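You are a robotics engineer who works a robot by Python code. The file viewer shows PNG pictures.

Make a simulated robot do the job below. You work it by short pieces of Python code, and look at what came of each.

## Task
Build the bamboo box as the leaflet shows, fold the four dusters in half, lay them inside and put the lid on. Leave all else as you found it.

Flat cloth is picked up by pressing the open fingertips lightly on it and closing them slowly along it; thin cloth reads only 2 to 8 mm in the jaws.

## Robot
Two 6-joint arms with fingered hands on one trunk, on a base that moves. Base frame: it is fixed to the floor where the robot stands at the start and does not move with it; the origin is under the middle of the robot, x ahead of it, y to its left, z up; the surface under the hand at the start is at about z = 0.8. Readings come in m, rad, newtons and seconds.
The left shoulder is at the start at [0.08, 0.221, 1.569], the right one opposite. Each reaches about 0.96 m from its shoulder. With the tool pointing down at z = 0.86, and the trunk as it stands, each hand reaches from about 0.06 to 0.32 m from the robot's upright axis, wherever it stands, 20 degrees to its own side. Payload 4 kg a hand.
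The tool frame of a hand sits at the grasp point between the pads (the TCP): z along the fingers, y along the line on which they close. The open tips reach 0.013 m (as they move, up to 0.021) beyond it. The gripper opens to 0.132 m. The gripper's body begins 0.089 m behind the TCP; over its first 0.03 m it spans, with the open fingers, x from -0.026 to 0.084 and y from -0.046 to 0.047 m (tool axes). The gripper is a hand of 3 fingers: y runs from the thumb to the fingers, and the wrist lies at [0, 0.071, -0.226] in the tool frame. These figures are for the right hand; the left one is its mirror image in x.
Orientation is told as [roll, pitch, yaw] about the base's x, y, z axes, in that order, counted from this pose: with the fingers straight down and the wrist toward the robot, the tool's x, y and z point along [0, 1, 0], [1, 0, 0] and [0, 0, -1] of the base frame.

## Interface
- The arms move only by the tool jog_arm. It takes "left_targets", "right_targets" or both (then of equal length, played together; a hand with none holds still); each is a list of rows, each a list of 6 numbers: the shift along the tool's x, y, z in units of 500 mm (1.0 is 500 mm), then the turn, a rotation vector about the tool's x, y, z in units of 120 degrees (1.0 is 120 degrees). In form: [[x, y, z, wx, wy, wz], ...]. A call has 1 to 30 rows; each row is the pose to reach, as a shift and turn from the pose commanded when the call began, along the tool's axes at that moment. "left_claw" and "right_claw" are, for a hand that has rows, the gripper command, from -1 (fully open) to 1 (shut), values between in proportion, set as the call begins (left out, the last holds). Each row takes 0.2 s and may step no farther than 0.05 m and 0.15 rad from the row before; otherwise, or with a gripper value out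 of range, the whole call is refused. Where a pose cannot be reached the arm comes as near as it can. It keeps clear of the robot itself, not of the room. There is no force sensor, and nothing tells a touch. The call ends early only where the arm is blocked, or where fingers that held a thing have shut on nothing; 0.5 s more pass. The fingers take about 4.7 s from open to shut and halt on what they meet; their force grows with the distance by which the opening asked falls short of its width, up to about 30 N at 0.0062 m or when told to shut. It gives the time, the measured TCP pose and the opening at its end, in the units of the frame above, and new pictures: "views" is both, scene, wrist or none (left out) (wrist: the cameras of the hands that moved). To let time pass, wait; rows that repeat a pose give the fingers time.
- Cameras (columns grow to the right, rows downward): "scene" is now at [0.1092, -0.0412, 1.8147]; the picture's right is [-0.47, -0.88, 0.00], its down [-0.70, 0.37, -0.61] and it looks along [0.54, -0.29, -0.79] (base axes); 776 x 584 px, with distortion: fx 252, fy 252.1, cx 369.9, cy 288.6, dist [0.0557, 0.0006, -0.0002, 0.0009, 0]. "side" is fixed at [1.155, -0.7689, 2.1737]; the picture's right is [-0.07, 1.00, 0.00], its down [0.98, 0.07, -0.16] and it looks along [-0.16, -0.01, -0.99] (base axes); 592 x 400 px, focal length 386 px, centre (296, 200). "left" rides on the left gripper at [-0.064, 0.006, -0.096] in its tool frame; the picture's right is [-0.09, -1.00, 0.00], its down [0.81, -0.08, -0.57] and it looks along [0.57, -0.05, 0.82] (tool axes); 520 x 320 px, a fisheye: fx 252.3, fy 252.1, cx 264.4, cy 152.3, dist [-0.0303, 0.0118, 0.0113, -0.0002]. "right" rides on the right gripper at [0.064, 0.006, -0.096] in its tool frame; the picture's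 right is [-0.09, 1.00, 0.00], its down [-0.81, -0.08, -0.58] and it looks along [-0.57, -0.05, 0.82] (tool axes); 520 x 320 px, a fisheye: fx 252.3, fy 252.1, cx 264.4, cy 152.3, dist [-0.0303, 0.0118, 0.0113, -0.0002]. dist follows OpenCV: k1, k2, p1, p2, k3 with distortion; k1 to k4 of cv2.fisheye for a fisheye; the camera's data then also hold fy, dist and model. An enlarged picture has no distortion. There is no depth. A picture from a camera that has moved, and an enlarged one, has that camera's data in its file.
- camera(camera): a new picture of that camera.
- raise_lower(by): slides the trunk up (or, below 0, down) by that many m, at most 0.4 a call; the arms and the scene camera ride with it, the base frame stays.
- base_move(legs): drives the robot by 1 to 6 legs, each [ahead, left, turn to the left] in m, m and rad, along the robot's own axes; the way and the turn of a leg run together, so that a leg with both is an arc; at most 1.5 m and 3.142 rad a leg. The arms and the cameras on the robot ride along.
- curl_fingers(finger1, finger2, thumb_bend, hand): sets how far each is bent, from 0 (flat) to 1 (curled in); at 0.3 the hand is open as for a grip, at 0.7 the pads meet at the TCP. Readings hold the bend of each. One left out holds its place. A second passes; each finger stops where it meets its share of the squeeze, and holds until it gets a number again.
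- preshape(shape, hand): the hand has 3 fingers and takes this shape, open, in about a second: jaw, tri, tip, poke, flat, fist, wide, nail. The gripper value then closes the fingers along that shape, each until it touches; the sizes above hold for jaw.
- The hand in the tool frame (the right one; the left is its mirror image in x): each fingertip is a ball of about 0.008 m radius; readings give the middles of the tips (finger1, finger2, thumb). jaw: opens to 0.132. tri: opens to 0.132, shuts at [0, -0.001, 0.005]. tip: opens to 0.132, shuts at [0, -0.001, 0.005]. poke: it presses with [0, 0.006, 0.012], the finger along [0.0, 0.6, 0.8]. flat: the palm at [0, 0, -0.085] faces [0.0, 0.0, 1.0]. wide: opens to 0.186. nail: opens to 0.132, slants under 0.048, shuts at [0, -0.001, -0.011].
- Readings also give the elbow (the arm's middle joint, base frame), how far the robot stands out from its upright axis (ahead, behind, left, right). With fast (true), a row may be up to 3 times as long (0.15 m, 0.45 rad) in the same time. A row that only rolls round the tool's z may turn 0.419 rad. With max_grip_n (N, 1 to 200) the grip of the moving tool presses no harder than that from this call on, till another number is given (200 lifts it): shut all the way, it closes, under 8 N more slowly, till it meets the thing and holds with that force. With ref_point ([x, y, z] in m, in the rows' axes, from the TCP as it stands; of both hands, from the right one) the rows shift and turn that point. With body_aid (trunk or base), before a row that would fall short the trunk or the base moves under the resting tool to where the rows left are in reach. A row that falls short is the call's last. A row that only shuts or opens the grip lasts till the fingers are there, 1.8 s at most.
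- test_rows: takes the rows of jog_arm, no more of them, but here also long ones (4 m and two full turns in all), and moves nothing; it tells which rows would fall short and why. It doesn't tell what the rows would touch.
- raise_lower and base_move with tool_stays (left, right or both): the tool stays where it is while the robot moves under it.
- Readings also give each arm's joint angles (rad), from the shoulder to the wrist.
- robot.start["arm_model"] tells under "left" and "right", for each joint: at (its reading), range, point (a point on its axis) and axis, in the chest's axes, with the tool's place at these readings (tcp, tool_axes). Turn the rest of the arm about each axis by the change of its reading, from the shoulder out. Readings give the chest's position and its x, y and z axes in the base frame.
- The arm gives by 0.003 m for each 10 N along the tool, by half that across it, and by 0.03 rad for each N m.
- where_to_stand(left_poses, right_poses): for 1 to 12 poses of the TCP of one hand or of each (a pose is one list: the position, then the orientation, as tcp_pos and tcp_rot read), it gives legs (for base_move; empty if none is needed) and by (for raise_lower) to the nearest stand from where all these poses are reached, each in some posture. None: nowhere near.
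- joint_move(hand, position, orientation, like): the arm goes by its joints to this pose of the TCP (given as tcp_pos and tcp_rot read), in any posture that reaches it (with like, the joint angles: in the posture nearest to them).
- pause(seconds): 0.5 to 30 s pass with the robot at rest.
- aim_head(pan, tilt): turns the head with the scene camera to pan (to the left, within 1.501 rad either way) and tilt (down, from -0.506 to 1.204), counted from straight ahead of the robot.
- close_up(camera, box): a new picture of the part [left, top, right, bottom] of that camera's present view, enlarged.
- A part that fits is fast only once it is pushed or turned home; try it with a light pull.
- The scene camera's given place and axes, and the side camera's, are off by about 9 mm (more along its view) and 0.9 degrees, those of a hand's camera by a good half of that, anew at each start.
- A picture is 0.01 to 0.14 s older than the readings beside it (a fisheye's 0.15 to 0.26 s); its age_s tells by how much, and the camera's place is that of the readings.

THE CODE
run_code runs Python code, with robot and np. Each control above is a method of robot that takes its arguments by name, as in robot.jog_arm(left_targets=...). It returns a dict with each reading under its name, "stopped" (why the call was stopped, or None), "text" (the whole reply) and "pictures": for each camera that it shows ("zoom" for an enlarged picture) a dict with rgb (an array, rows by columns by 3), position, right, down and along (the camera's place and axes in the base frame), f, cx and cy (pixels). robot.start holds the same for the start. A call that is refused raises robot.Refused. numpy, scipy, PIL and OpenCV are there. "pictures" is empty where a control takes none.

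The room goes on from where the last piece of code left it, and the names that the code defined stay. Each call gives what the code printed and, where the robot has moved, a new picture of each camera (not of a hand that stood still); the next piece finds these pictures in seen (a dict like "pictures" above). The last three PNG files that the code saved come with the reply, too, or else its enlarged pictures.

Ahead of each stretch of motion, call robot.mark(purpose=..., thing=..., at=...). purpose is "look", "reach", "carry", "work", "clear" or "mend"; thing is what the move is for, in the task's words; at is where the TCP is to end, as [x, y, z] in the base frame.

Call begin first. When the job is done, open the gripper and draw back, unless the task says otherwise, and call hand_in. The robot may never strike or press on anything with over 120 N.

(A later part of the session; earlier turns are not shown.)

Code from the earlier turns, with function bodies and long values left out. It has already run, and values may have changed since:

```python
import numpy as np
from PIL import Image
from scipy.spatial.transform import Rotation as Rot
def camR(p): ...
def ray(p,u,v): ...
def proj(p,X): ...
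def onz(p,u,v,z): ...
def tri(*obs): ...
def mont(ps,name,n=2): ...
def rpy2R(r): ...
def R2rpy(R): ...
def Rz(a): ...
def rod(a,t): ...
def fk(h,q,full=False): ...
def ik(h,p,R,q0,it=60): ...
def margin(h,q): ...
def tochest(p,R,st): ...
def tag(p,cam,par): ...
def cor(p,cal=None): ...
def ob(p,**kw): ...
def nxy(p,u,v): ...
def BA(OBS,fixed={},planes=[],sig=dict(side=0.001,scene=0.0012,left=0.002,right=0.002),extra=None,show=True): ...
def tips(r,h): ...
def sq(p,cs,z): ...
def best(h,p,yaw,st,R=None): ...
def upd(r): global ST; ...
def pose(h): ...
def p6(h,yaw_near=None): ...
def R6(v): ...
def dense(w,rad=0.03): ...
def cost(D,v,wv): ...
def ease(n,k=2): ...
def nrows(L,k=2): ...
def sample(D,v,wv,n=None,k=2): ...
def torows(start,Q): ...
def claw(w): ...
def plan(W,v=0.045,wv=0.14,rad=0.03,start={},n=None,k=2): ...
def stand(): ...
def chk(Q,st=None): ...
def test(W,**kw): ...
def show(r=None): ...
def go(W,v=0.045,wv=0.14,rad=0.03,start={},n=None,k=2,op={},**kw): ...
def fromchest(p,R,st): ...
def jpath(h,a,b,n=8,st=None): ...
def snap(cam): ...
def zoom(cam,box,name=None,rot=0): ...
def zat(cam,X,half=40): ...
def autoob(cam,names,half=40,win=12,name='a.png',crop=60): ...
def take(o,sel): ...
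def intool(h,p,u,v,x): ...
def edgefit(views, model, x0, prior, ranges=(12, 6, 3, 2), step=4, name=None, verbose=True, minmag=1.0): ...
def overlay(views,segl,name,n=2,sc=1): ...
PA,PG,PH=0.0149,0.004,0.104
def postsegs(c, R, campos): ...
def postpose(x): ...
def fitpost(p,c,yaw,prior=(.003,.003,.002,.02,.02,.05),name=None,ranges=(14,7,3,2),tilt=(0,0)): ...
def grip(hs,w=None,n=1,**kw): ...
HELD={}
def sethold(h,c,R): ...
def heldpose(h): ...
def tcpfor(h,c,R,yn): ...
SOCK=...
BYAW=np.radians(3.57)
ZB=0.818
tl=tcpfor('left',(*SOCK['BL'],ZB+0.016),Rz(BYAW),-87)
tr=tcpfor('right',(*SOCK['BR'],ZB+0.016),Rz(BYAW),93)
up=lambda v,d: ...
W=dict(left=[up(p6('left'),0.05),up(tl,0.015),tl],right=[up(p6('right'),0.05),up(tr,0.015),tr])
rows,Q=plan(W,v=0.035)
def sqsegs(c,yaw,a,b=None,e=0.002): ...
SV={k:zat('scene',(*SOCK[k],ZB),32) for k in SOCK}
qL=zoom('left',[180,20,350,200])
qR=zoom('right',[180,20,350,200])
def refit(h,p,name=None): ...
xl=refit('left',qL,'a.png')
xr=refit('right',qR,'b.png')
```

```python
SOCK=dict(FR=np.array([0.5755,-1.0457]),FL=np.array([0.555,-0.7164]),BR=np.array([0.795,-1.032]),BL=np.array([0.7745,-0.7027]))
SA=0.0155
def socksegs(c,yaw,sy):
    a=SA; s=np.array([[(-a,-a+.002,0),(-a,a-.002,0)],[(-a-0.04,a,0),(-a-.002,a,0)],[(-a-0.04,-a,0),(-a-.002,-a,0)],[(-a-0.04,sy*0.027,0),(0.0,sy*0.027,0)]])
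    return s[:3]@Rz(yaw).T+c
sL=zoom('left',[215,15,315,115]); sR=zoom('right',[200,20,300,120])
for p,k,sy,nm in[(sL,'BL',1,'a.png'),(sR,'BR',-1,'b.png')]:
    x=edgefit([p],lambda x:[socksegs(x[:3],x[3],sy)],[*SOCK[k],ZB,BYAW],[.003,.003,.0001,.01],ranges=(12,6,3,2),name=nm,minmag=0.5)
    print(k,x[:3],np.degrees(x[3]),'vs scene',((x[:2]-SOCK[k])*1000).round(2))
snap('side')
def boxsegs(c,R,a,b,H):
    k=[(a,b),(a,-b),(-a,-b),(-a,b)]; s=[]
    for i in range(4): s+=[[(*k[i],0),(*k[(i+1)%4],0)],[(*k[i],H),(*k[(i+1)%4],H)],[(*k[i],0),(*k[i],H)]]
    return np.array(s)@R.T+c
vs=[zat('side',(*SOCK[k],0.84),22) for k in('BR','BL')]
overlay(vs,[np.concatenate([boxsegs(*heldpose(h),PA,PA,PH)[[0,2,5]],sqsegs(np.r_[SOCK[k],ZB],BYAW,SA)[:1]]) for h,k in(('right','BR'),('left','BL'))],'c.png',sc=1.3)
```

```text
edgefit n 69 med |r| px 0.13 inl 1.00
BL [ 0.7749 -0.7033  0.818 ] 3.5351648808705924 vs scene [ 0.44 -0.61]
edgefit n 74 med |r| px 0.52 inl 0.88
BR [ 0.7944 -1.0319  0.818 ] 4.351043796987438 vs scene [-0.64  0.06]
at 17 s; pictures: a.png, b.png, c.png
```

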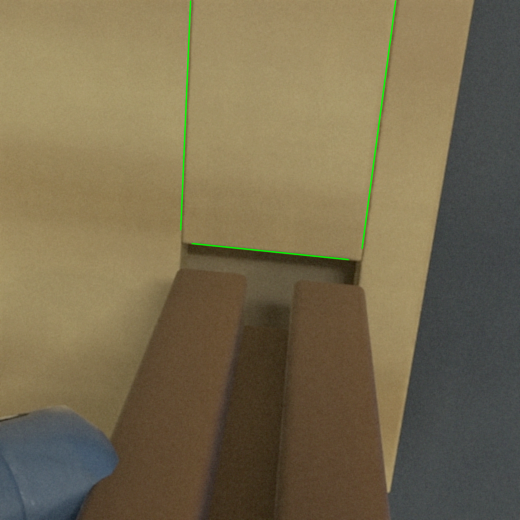

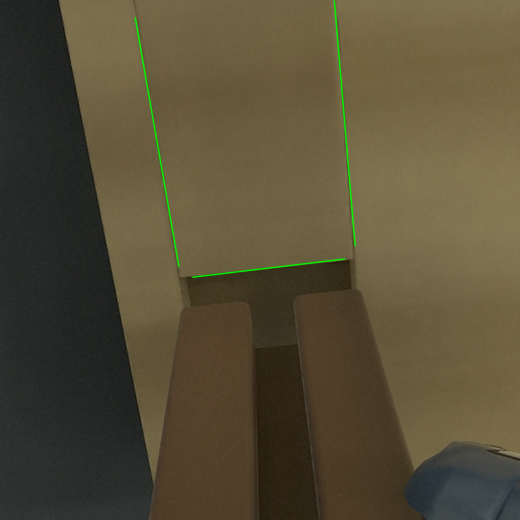

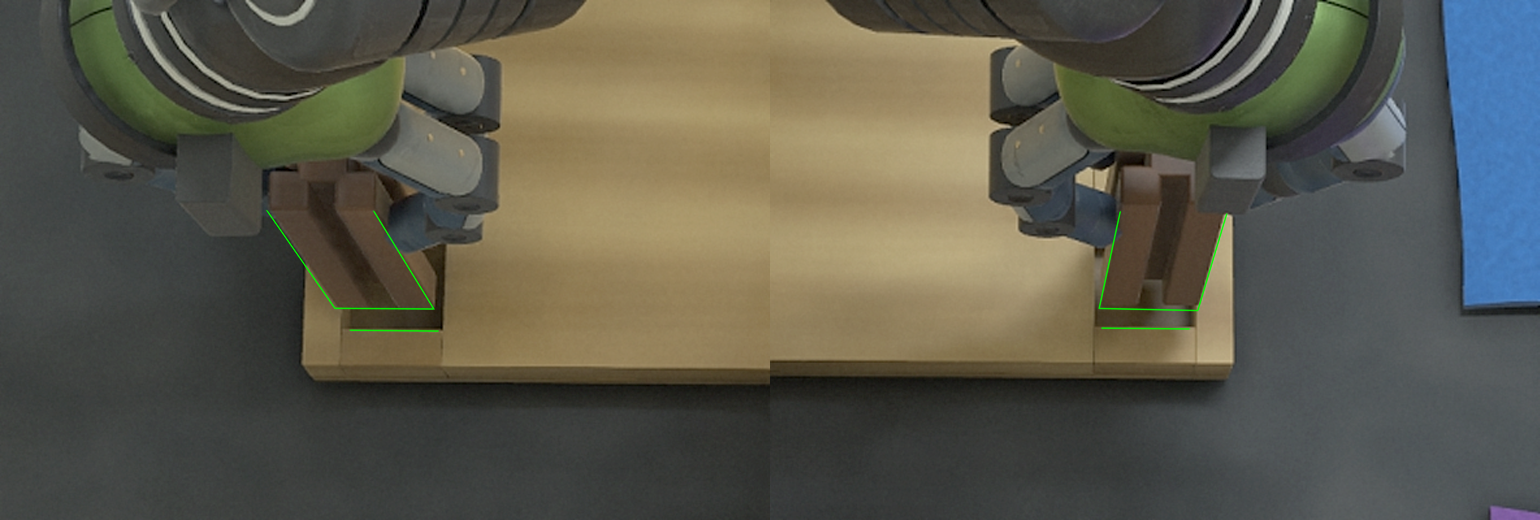

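```python
CM={}
def mv(h,wps,cont=False,**kw):
    r=go({h:wps},start=({h:CM[h]} if cont else {}),**kw); CM[h]=np.array(wps[-1],float); return r
tg=lambda h,k,dz,yn,xy=None:tcpfor(h,(*(SOCK[k] if xy is None else xy),ZB+dz),Rz(BYAW),yn)
robot.mark(purpose='work',thing='push post into back-left socket',at=list(tg('left','BL',-0.012,-87)[:3]))
xy=(0.7749,-0.7033)
r=mv('left',[tg('left','BL',0.008,-87,xy),tg('left','BL',-0.008,-87,xy)],v=0.006,rad=0.003)
snap('left'); qL=zoom('left',[180,20,350,200],'a.png'); print(heldpose('left')[0])
```

```text
left 6 rows -> [  0.773   -0.702    0.8926   0.6875  -2.8075 -86.402 ] err mm [-0.4  0.2 -0.3] w 0.0257
[ 0.7746 -0.7029  0.8097]
at 19 s; pictures: scene, left, side, a.png
```

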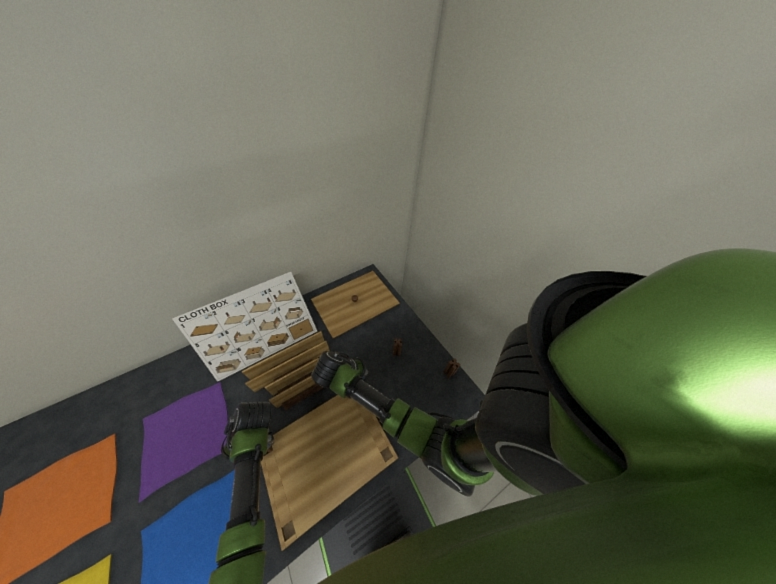

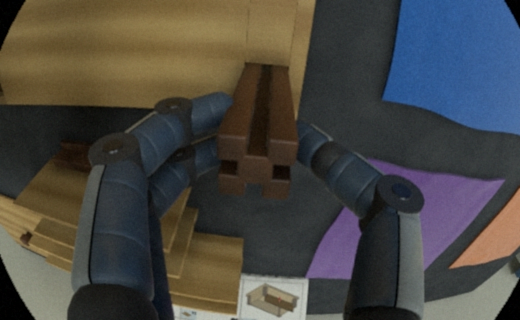

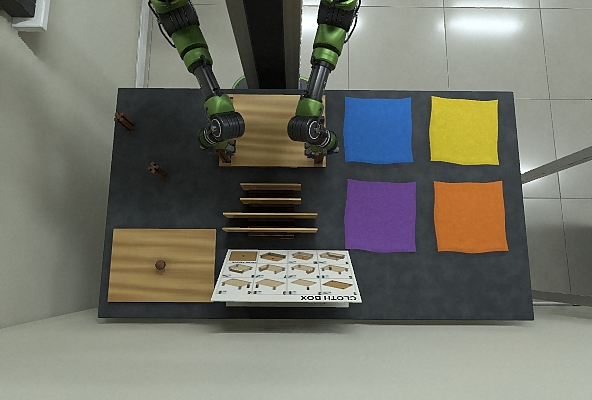

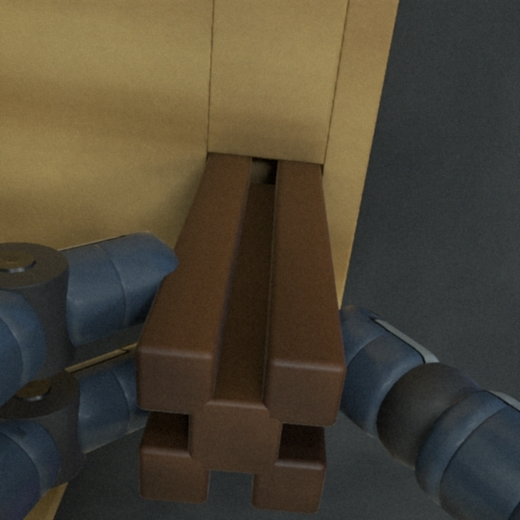

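```python
r=mv('left',[up(CM['left'],-0.014)],cont=True,v=0.004)
print(r['left_fingertips'],r['chest position'])
snap('left'); qL=zoom('left',[180,20,350,200]); print(heldpose('left')[0]); H0=HELD['left']; xl=refit('left',qL,'a.png')
```

```text
left 6 rows -> [  0.7743  -0.7023   0.8855   0.974   -2.6929 -86.5166] err mm [ 0.9 -0.1  6.6] w 0.0264
[[-0.0125, 0.0203, 0.0054], [0.0122, 0.0202, 0.0046], [0.0008, -0.0191, 0.0036]] [0.4011, -0.9213, 1.569]
[ 0.7763 -0.703   0.8026]
edgefit n 147 med |r| px 0.43 inl 0.81
post bottom [ 0.7779 -0.7023  0.8047] top [ 0.7747 -0.7033  0.9087] tilt [ 0.58 -1.78] yaw 3.15
at 20 s; pictures: scene, left, side, a.png
```

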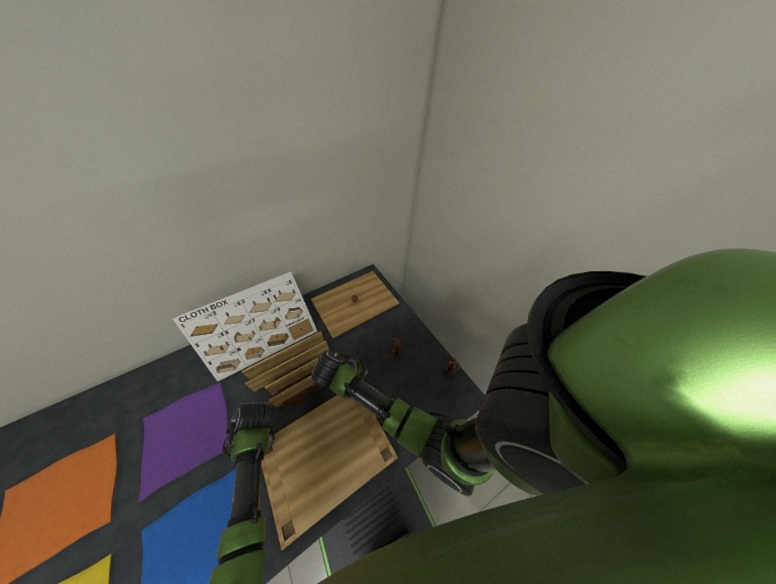

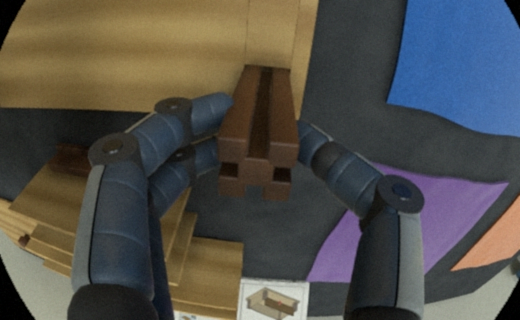

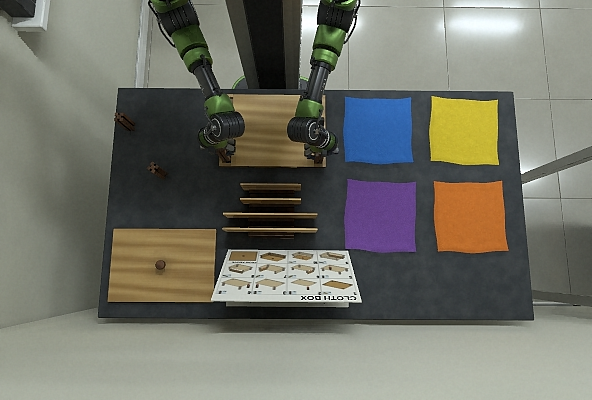

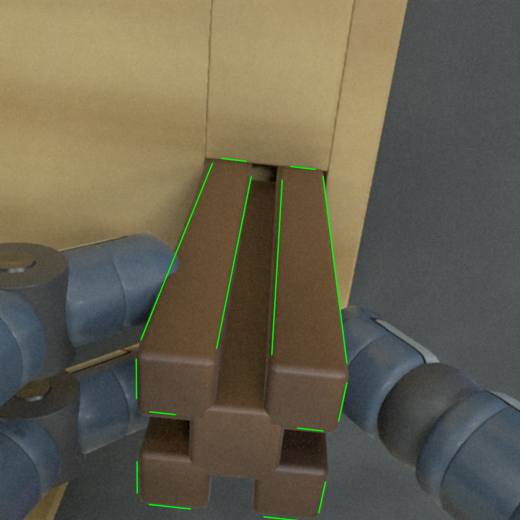

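```python
def depthfit(p,k,edges,d0):
    return edgefit([p],lambda x:[sqsegs(np.r_[SOCK[k],ZB-x[0]],BYAW,SA,e=0.007)[edges]],[d0],[.005],ranges=(4,3,2),name='a.png')
print(depthfit(SV['FL'],'FL',[2],0.012)); Image.open('a.png').crop((238,142,538,442)).resize((750,750),Image.BICUBIC).save('b.png')
print(depthfit(SV['BR'],'BR',[0],0.012)); Image.open('a.png').crop((288,192,488,392)).resize((750,750),Image.BICUBIC).save('a.png')
snap('side'); v=zat('side',(*SOCK['BL'],0.84),22)
overlay([v],[boxsegs(np.r_[SOCK['BL'],0.806],Rz(BYAW),PA,PA,PH)[[1,2,5]]],'c.png',sc=1.5)
```

```text
edgefit n 17 med |r| px 0.16 inl 1.00
[0.0139]
edgefit n 10 med |r| px 0.05 inl 1.00
[0.0133]
at 20 s; pictures: b.png, a.png, c.png
```

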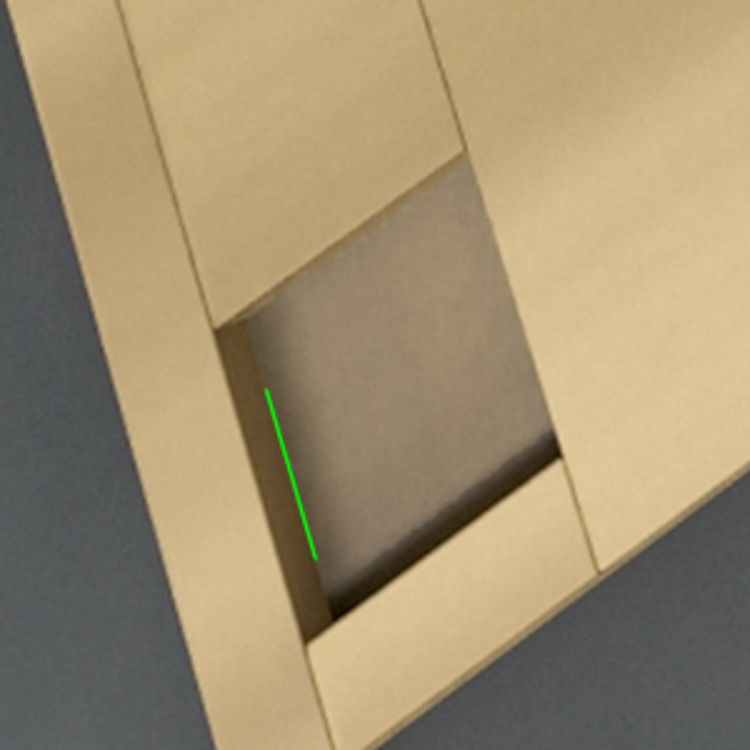

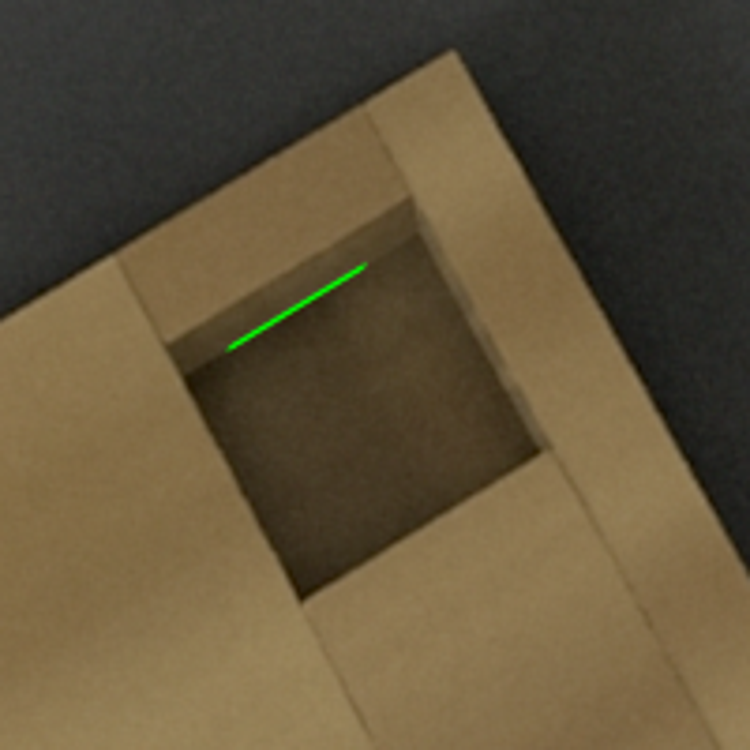

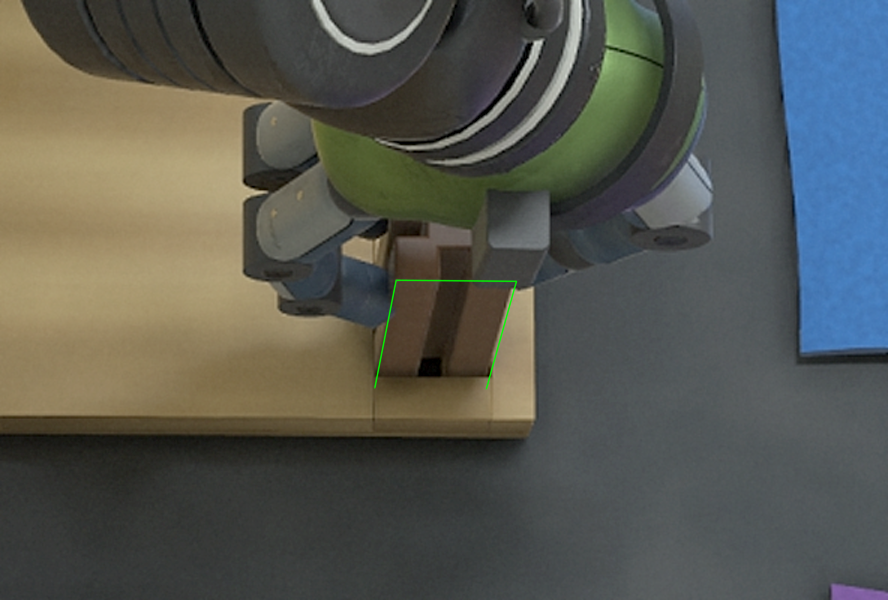

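```python
def postsegs(c,R,campos,ins=False):
    loc=R.T@(campos-c); k=int(np.round(np.arctan2(loc[1],loc[0])/(np.pi/2))); Rk=R@Rz(k*np.pi/2)
    a,g,H,e=PA,PG,PH,0.002; s=[]; z0=0.018 if ins else 0.004
    for sg in(1,-1):
        s+=[[(a-0.0008,sg*a,z0),(a-0.0008,sg*a,H-0.004)],[(a-0.0008,sg*g,z0+0.008),(a-0.0008,sg*g,H-0.004)],
            [(-a+0.0003,sg*(g+e),H-0.0003),(-a+0.0003,sg*(a-e),H-0.0003)],
            [(-a+e,sg*a,H-0.0008),(-g-e,sg*a,H-0.0008)],[(a-e,sg*a,H-0.0008),(g+e,sg*a,H-0.0008)],[(g+0.0003,sg*0.009,H-0.0003),(g+0.0003,sg*(a-e),H-0.0003)]]
        if not ins: s+=[[(a-0.0002,sg*(g+e),0.0006),(a-0.0002,sg*(a-e),0.0006)]]
    return np.array(s)@Rk.T+c
def fitins(h,k,name=None,z0=0.805,hc=None):
    snap(h); p=zoom(h,[170,20,360,230]); cp=cor(p)['position']
    x=edgefit([p],lambda x:[postsegs(*postpose(x),cp,True)],[*SOCK[k],z0,0,0,BYAW],(.002,.002,.003,.01,.01,.02),name=name,ranges=(10,6,3,2),verbose=False)
    cb,R=postpose(x); print(k,'bottom',cb,'top',cb+R[:,2]*PH,'tilt',np.degrees(x[3:5]).round(2),'yaw',np.degrees(x[5]).round(2)); return x
fitins('left','BL')
r=mv('left',[up(CM['left'],-0.007)],cont=True,v=0.004); fitins('left','BL','a.png')
zc_=CM['left'][2]
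r=mv('left',[up(CM['left'],0.8865+0.003-zc_)],cont=True,v=0.006); fitins('left','BL','b.png')
```

```text
BL bottom [ 0.7738 -0.7032  0.8038] top [ 0.7758 -0.703   0.9078] tilt [-0.11  1.09] yaw 3.48
left 4 rows -> [  0.7748  -0.7025   0.8833   1.2032  -2.8075 -86.5166] err mm [ 1.4 -0.3 11.4] w 0.0288
BL bottom [ 0.7748 -0.7042  0.8036] top [ 0.7762 -0.7042  0.9076] tilt [0.   0.81] yaw 3.73
left 5 rows -> [  0.7728  -0.7022   0.8895   0.8021  -2.8075 -86.5166] err mm [-0.6  0.   0. ] w 0.0284
BL bottom [ 0.7741 -0.7037  0.8089] top [ 0.7738 -0.7041  0.9129] tilt [ 0.21 -0.19] yaw 3.37
at 23 s; pictures: scene, left, side, a.png, b.png
```

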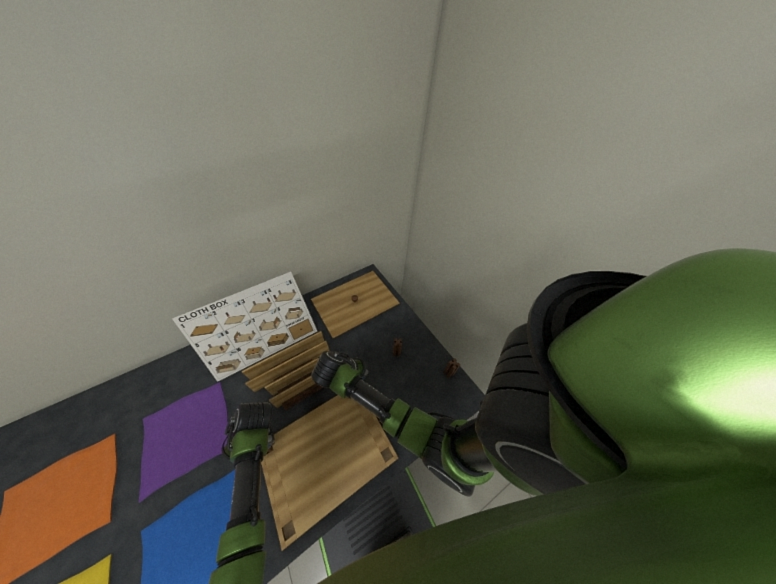

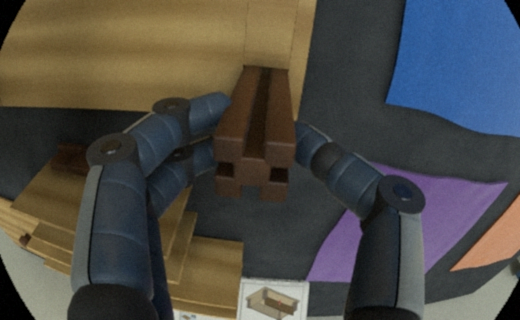

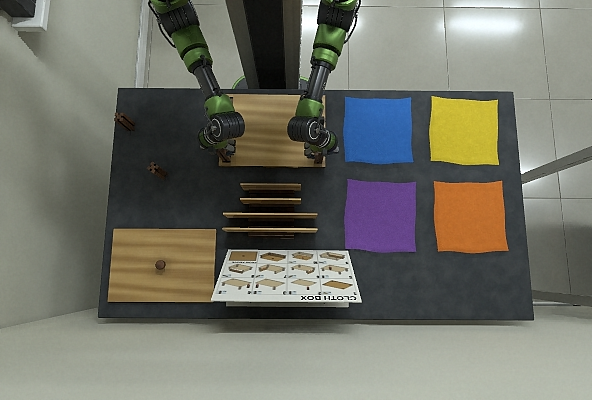

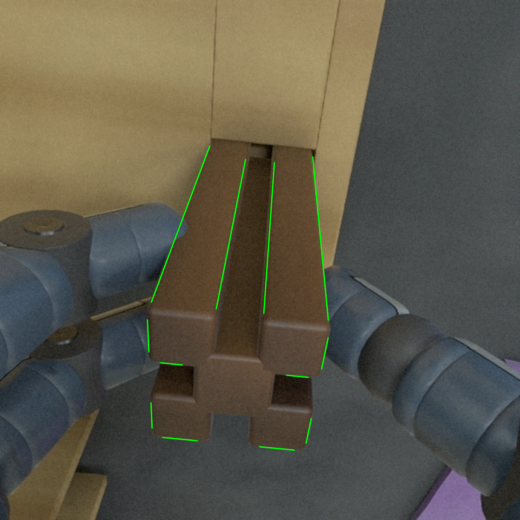

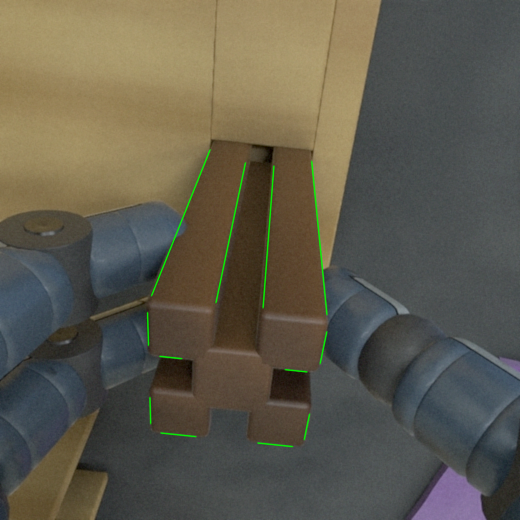

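```python
snap('side'); v2=zat('side',(*SOCK['BL'],0.84),22)
snap('scene'); s2=zat('scene',(*SOCK['FL'],ZB),32); s3=zat('scene',(*SOCK['BL'],ZB),32)
mont([v,v2],'a.png')
overlay([s2,s3],[sqsegs(np.r_[SOCK[k],ZB],BYAW,SA) for k in('FL','BL')],'b.png')
print(r['chest position'],r['left_fingertips'])
```

```text
[0.4028, -0.9207, 1.5686] [[-0.0118, 0.0208, 0.0046], [0.0128, 0.0211, 0.0043], [-0.0004, -0.0174, 0.0024]]
at 23 s; pictures: a.png, b.png
```

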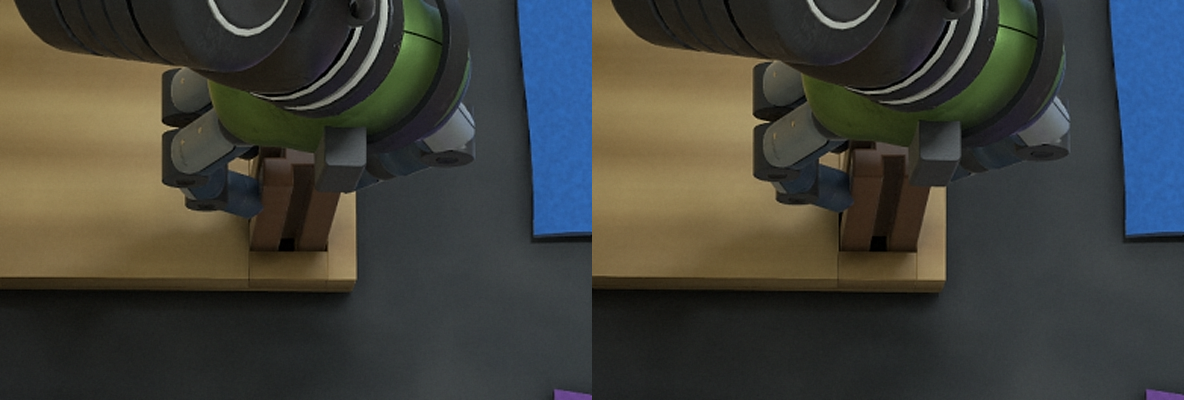

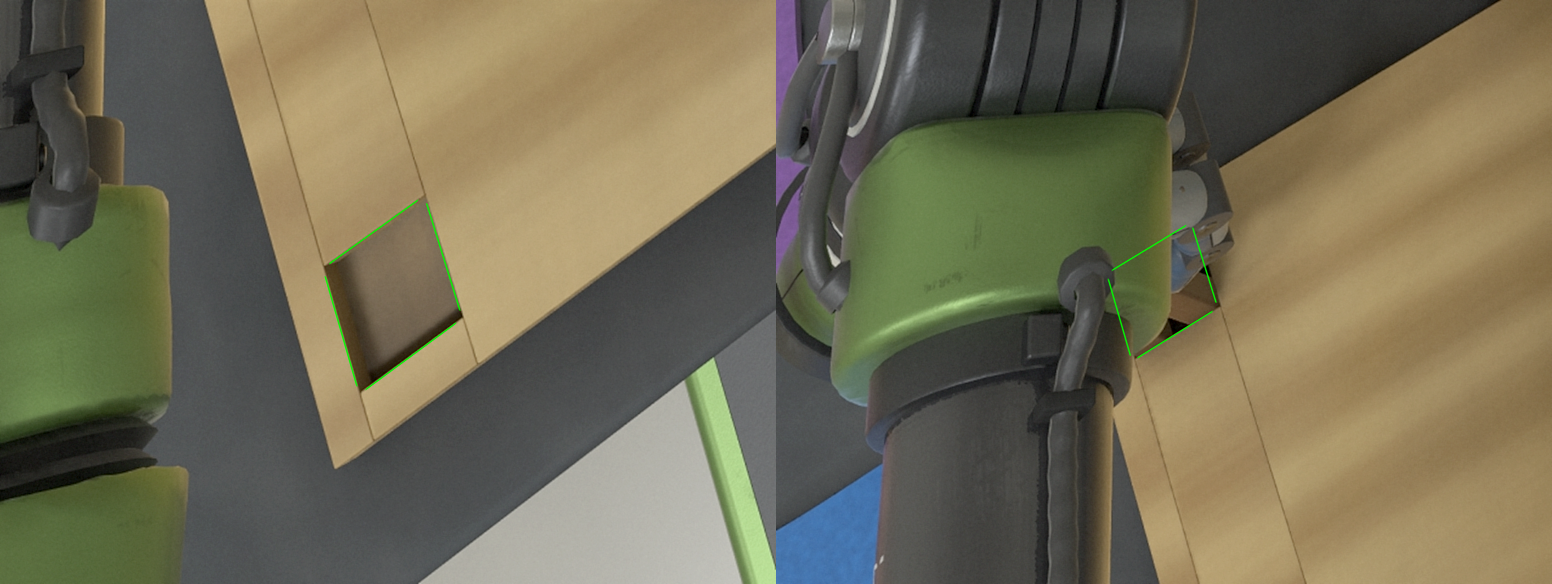

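```python
r=mv('left',[up(CM['left'],-0.004)],cont=True,v=0.004); fitins('left','BL')
r=mv('left',[up(CM['left'],-0.005)],cont=True,v=0.004); fitins('left','BL')
snap('right'); qR=zoom('right',[180,20,350,200]); xr=refit('right',qR)
sR=zoom('right',[200,20,300,120])
x=edgefit([sR],lambda x:[socksegs(x[:3],x[3],-1)],[*SOCK['BR'],ZB,BYAW],[.003,.003,.0001,.0005],ranges=(12,6,3,2),name='a.png',minmag=0.5); print(x)
print([onz(cor(sR),u,v,ZB) for u,v in[(181,277),(352,259)]])
```

```text
left 3 rows -> [  0.7731  -0.7022   0.8859   0.8021  -2.9221 -86.5166] err mm [-0.3  0.   0.4] w 0.0284
BL bottom [ 0.7748 -0.7036  0.8055] top [ 0.774  -0.7042  0.9095] tilt [ 0.31 -0.46] yaw 3.47
left 3 rows -> [  0.7743  -0.7018   0.8842   0.9167  -2.8075 -86.5166] err mm [0.9 0.4 3.7] w 0.0286
BL bottom [ 0.775  -0.7035  0.8042] top [ 0.7754 -0.7038  0.9082] tilt [0.16 0.2 ] yaw 3.77
edgefit n 141 med |r| px 0.34 inl 0.74
post bottom [ 0.7932 -1.0305  0.8358] top [ 0.7933 -1.0338  0.9397] tilt [1.82 0.05] yaw 3.81
edgefit n 74 med |r| px 0.61 inl 0.91
[ 0.7944 -1.0332  0.818   0.0731]
[array([ 0.7797, -1.0484,  0.818 ]), array([ 0.7778, -1.0182,  0.818 ])]
at 24 s; pictures: scene, left, side, a.png
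```

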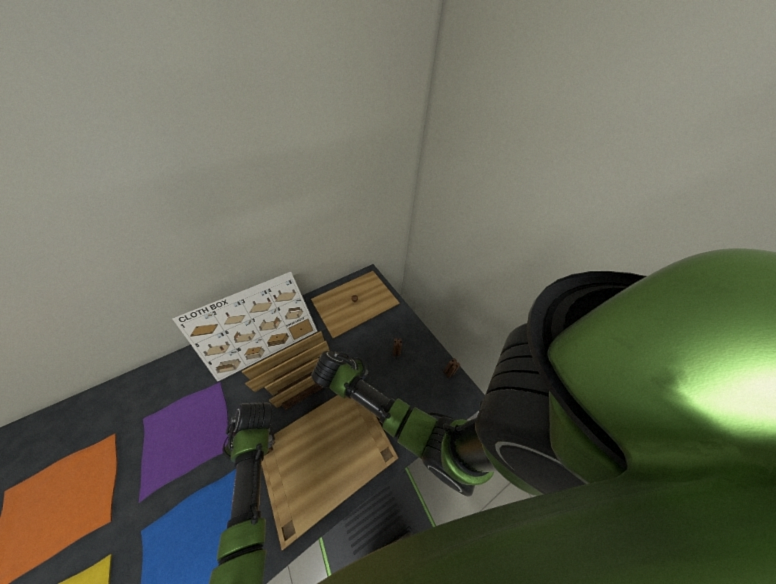

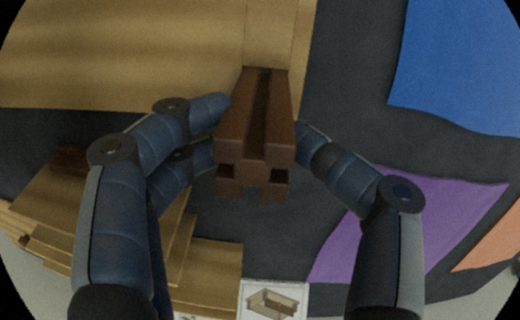

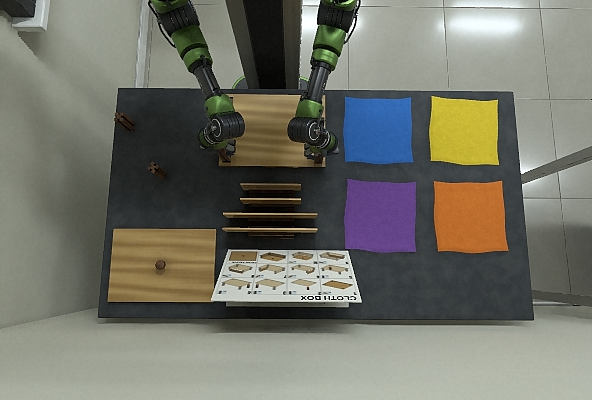

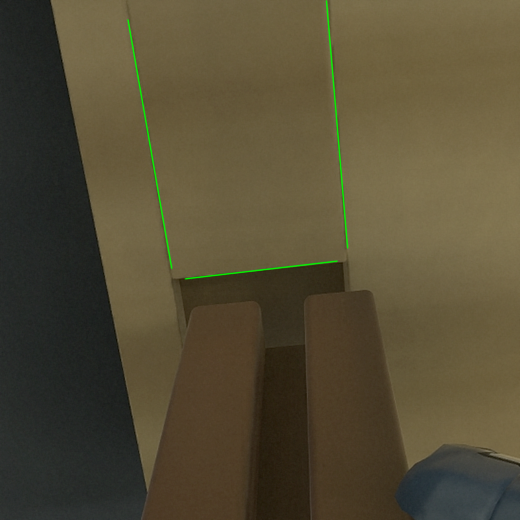

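```python
BYAW=np.radians(3.7); xy=(0.7944,-1.0333)
robot.mark(purpose='work',thing='push post into back-right socket',at=list(tg('right','BR',-0.014,93)[:3]))
r=mv('right',[tg('right','BR',0.008,93,xy),tg('right','BR',-0.0115,93,xy)],v=0.006,rad=0.003)
fitins('right','BR','a.png',z0=0.807)
```

```text
right 7 rows -> [ 0.7945 -1.0333  0.8881  0.     -1.2032 94.0224] err mm [ 0.6 -0.6 -0. ] w 0.0266
BR bottom [ 0.7958 -1.034   0.8047] top [ 0.7964 -1.035   0.9087] tilt [0.57 0.3 ] yaw 3.07
at 26 s; pictures: scene, right, side, a.png
```

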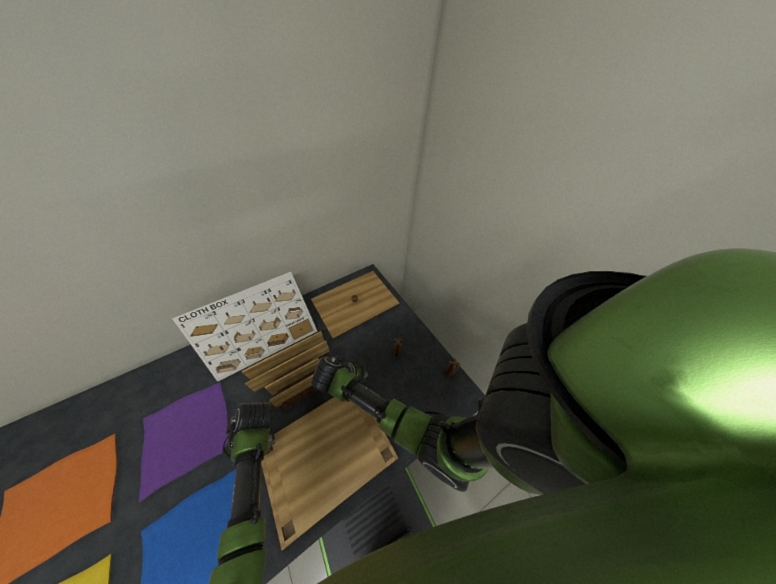

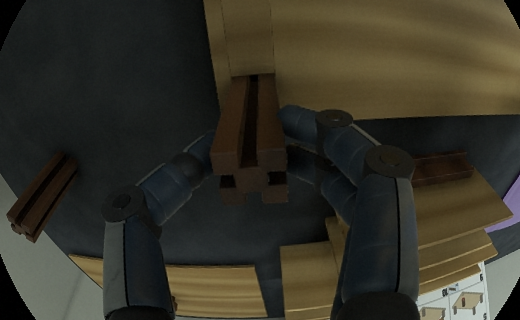

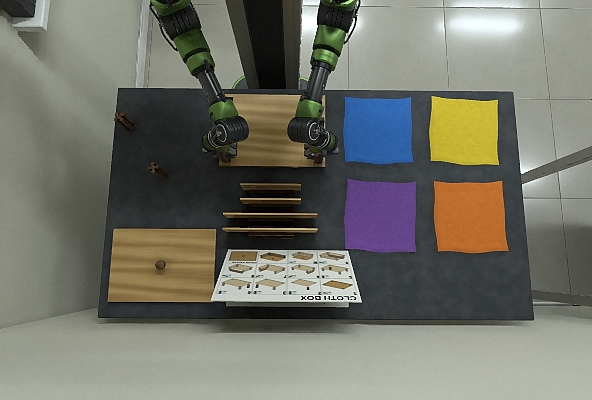

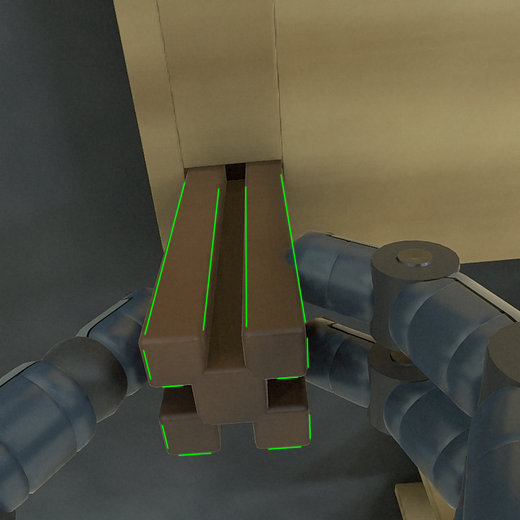

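```python
r=mv('right',[up(CM['right'],-0.004)],cont=True,v=0.004); fitins('right','BR')
r=mv('right',[up(CM['right'],-0.009)],cont=True,v=0.004); x1=fitins('right','BR'); z1=p6('right')[2]
r=mv('right',[up(CM['right'],z1+0.003-CM['right'][2])],cont=True,v=0.006); x2=fitins('right','BR','a.png')
```

```text
right 3 rows -> [ 0.7948 -1.0329  0.8865  0.     -1.0886 94.0224] err mm [ 0.9 -0.2  2.4] w 0.0268
BR bottom [ 0.7971 -1.0336  0.8047] top [ 0.7945 -1.0346  0.9087] tilt [ 0.57 -1.43] yaw 3.66
right 5 rows -> [ 0.7949 -1.0327  0.8844 -0.1719 -1.2032 93.9078] err mm [1.  0.  9.3] w 0.0288
BR bottom [ 0.7963 -1.034   0.804 ] top [ 0.7947 -1.0339  0.908 ] tilt [-0.05 -0.87] yaw 3.72
right 4 rows -> [ 0.7947 -1.033   0.8872  0.     -1.3751 94.0224] err mm [ 0.8 -0.3 -0.2] w 0.0288
BR bottom [ 0.7962 -1.0347  0.8062] top [ 0.7947 -1.0327  0.9101] tilt [-1.11 -0.85] yaw 3.5
at 30 s; pictures: scene, side, a.png
```

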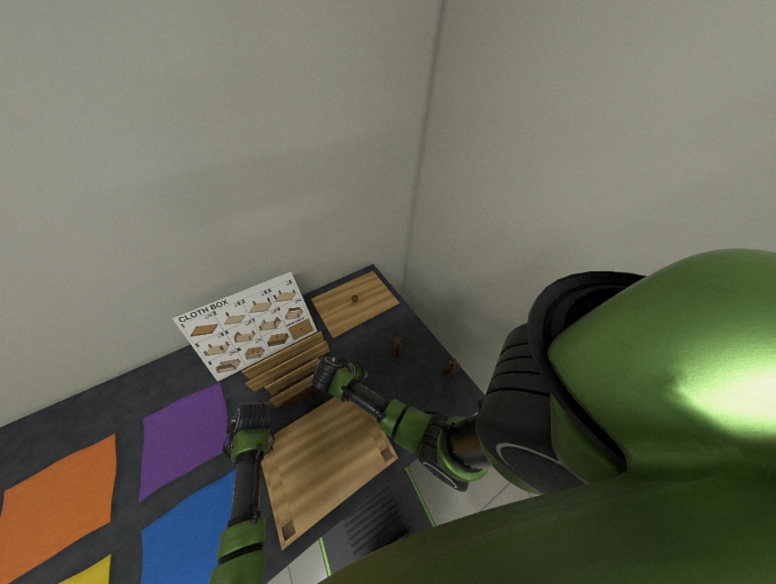

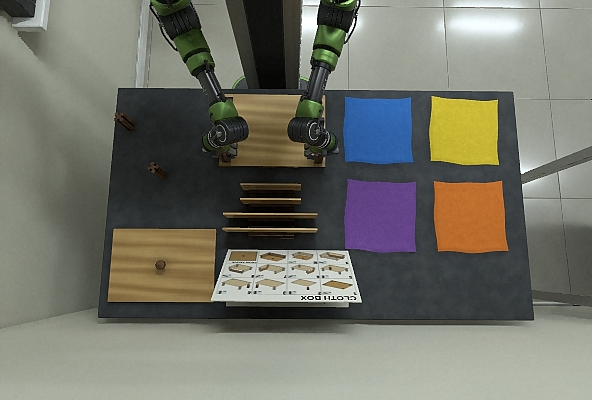

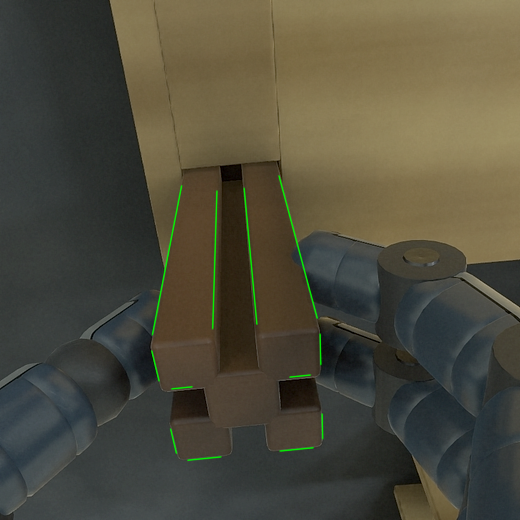

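```python
robot.mark(purpose='work',thing='press back-left post home from above',at=[0.775,-0.7036,0.921])
a=p6('left'); top=np.array([0.775,-0.7036,0.927,0,0,-86.4])
CM['left']=a.copy()
r=go(dict(left=[a+[0,0,0.0005,0,0,0]],right=[up(CM['right'],-0.004)]),start=dict(right=CM['right']),v=0.004,op=dict(left=0.04),n=3); CM['right']=up(CM['right'],-0.004)
r=mv('left',[top],v=0.02)
r=grip(['left'])
snap('left'); zoom('left',[170,20,360,230],'a.png')
```

```text
left 3 rows -> [  0.7727  -0.7021   0.8806   0.6875  -2.8075 -86.5166] err mm [-1.6 -0.2 -4. ] w 0.0394
right 3 rows -> [ 0.7956 -1.0331  0.8853  0.     -1.3751 94.0224] err mm [ 1.7 -0.4  1.9] w 0.0288
left 5 rows -> [  0.7752  -0.7035   0.9271   0.1146  -0.2865 -86.2874] err mm [0.2 0.1 0.1] w 0.0405
left w 0.0 [  0.7755  -0.7035   0.9271   0.1146  -0.2865 -86.2874] [[-0.0118, 0.0009, 0.0031], [0.012, 0.0009, 0.003], [-0.0002, 0.0, 0.001]] None
at 35 s; pictures: scene, left, side, a.png
```

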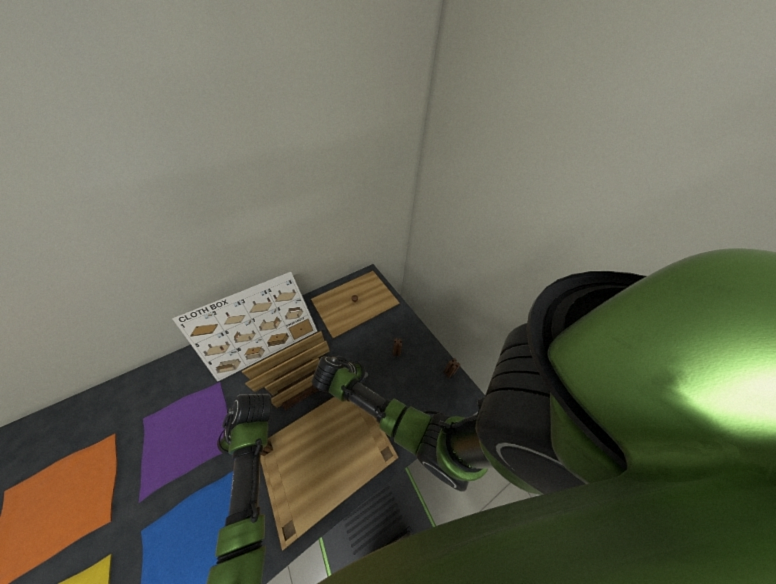

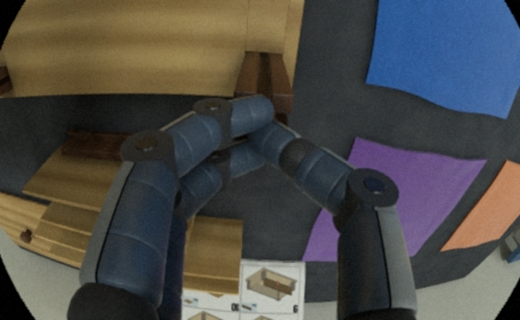

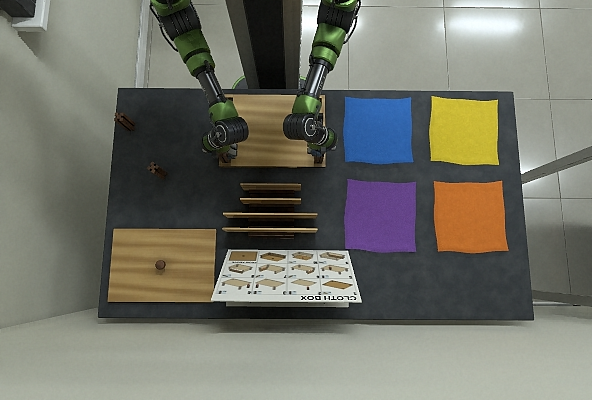

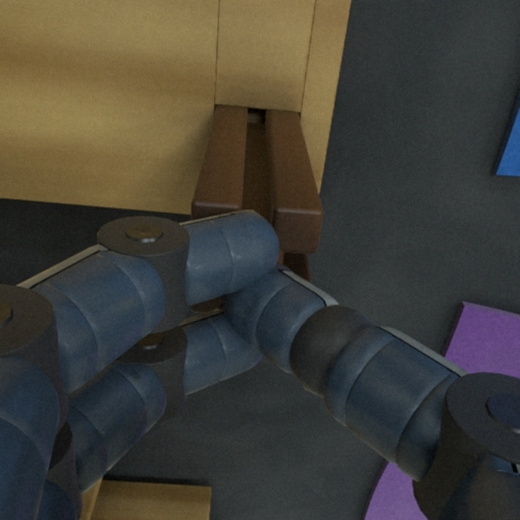

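```python
r=mv('left',[top+[0,0,-0.008,0,0,0],top+[-0.002,0,-0.028,0,0,0]],v=0.005,rad=0.003)
print(r['left_fingertips'],r['chest position'])
snap('left'); zoom('left',[170,20,360,230],'a.png')
```

```text
left 8 rows -> [  0.775   -0.7054   0.9189   0.573    0.1146 -86.2301] err mm [ 2.  -1.8 19.9] w 0.0
[[-0.0123, -0.0001, 0.0007], [0.0118, 0.0002, 0.0013], [-0.0002, 0.0012, -0.002]] [0.3977, -0.923, 1.5691]
at 37 s; pictures: scene, left, side, a.png
```

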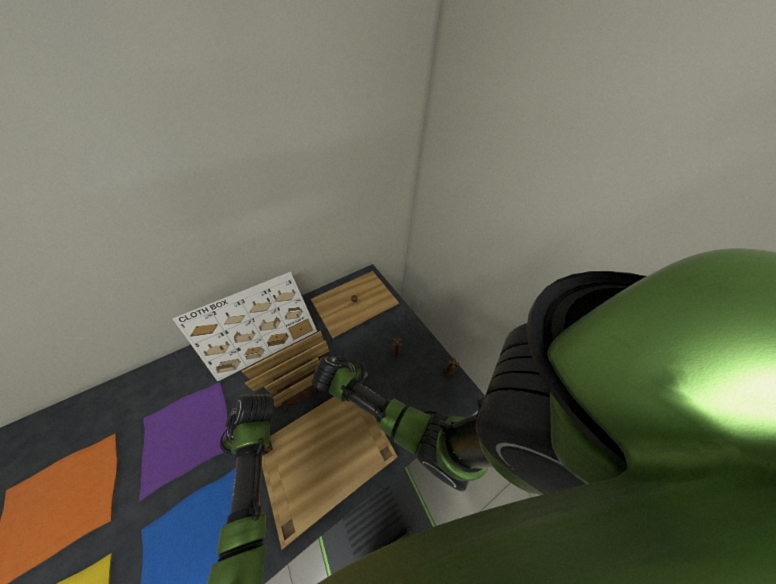

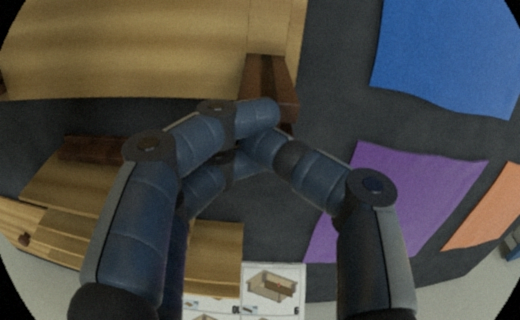

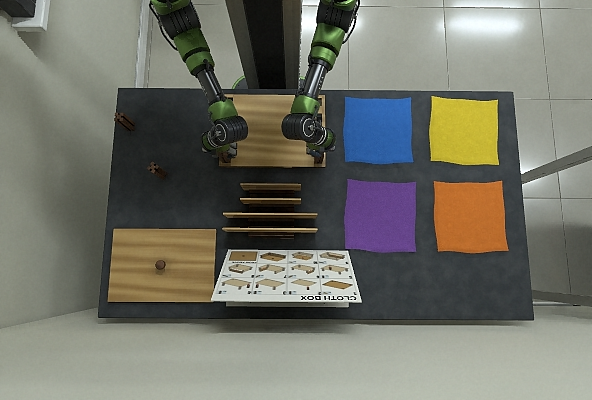

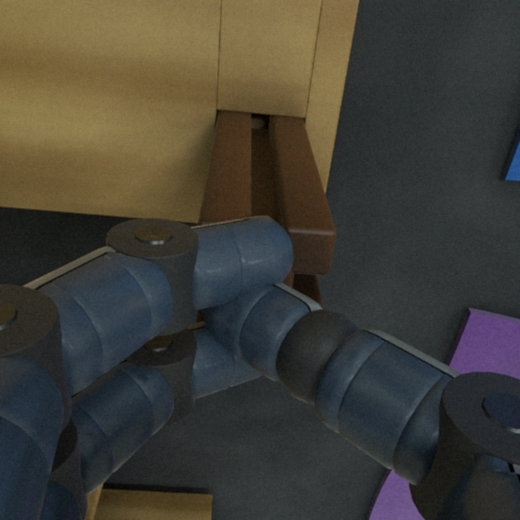

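```python
r=mv('left',[top],cont=True,v=0.012)
r=grip(['left'],0.042)
g=np.array([0.775,-0.7036,0.890,0,0,-86.4])
r=mv('left',[g],v=0.02)
x0=fitins('left','BL')
r=grip(['left'],max_grip_n=15)
x1=fitins('left','BL')
r=mv('left',[up(CM['left'],0.003)],cont=True,v=0.004)
x2=fitins('left','BL','a.png')
```

```text
left 5 rows -> [  0.7743  -0.7036   0.9273  -0.1146   0.2292 -86.2874] err mm [-0.7  0.   0.3] w 0.0
left w 0.0418 [  0.7753  -0.7033   0.9271  -0.1146   0.1146 -86.2874] [[-0.0121, 0.0286, 0.0047], [0.0125, 0.0287, 0.0051], [0.0002, -0.0294, 0.0042]] None
left 4 rows -> [  0.7749  -0.7041   0.8898  -0.1146   0.2292 -86.2874] err mm [-0.1 -0.5 -0.2] w 0.042
BL bottom [ 0.7764 -0.7047  0.8016] top [ 0.7777 -0.7041  0.9056] tilt [-0.32  0.67] yaw 3.61
left w 0.0268 [  0.7749  -0.7038   0.8897  -0.1146   0.1146 -86.2874] [[-0.0119, 0.0213, 0.0047], [0.0119, 0.0209, 0.0047], [0.0003, -0.0201, 0.003]] None
BL bottom [ 0.7763 -0.7027  0.804 ] top [ 0.7773 -0.7041  0.908 ] tilt [0.81 0.59] yaw 4.35
left 3 rows -> [  0.7741  -0.7039   0.8925  -0.1146   0.1146 -86.2874] err mm [-0.9 -0.3 -0.5] w 0.0264
BL bottom [ 0.7755 -0.7035  0.805 ] top [ 0.7737 -0.7046  0.909 ] tilt [ 0.6  -1.01] yaw 3.71
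at 44 s; pictures: scene, left, side, a.png
```

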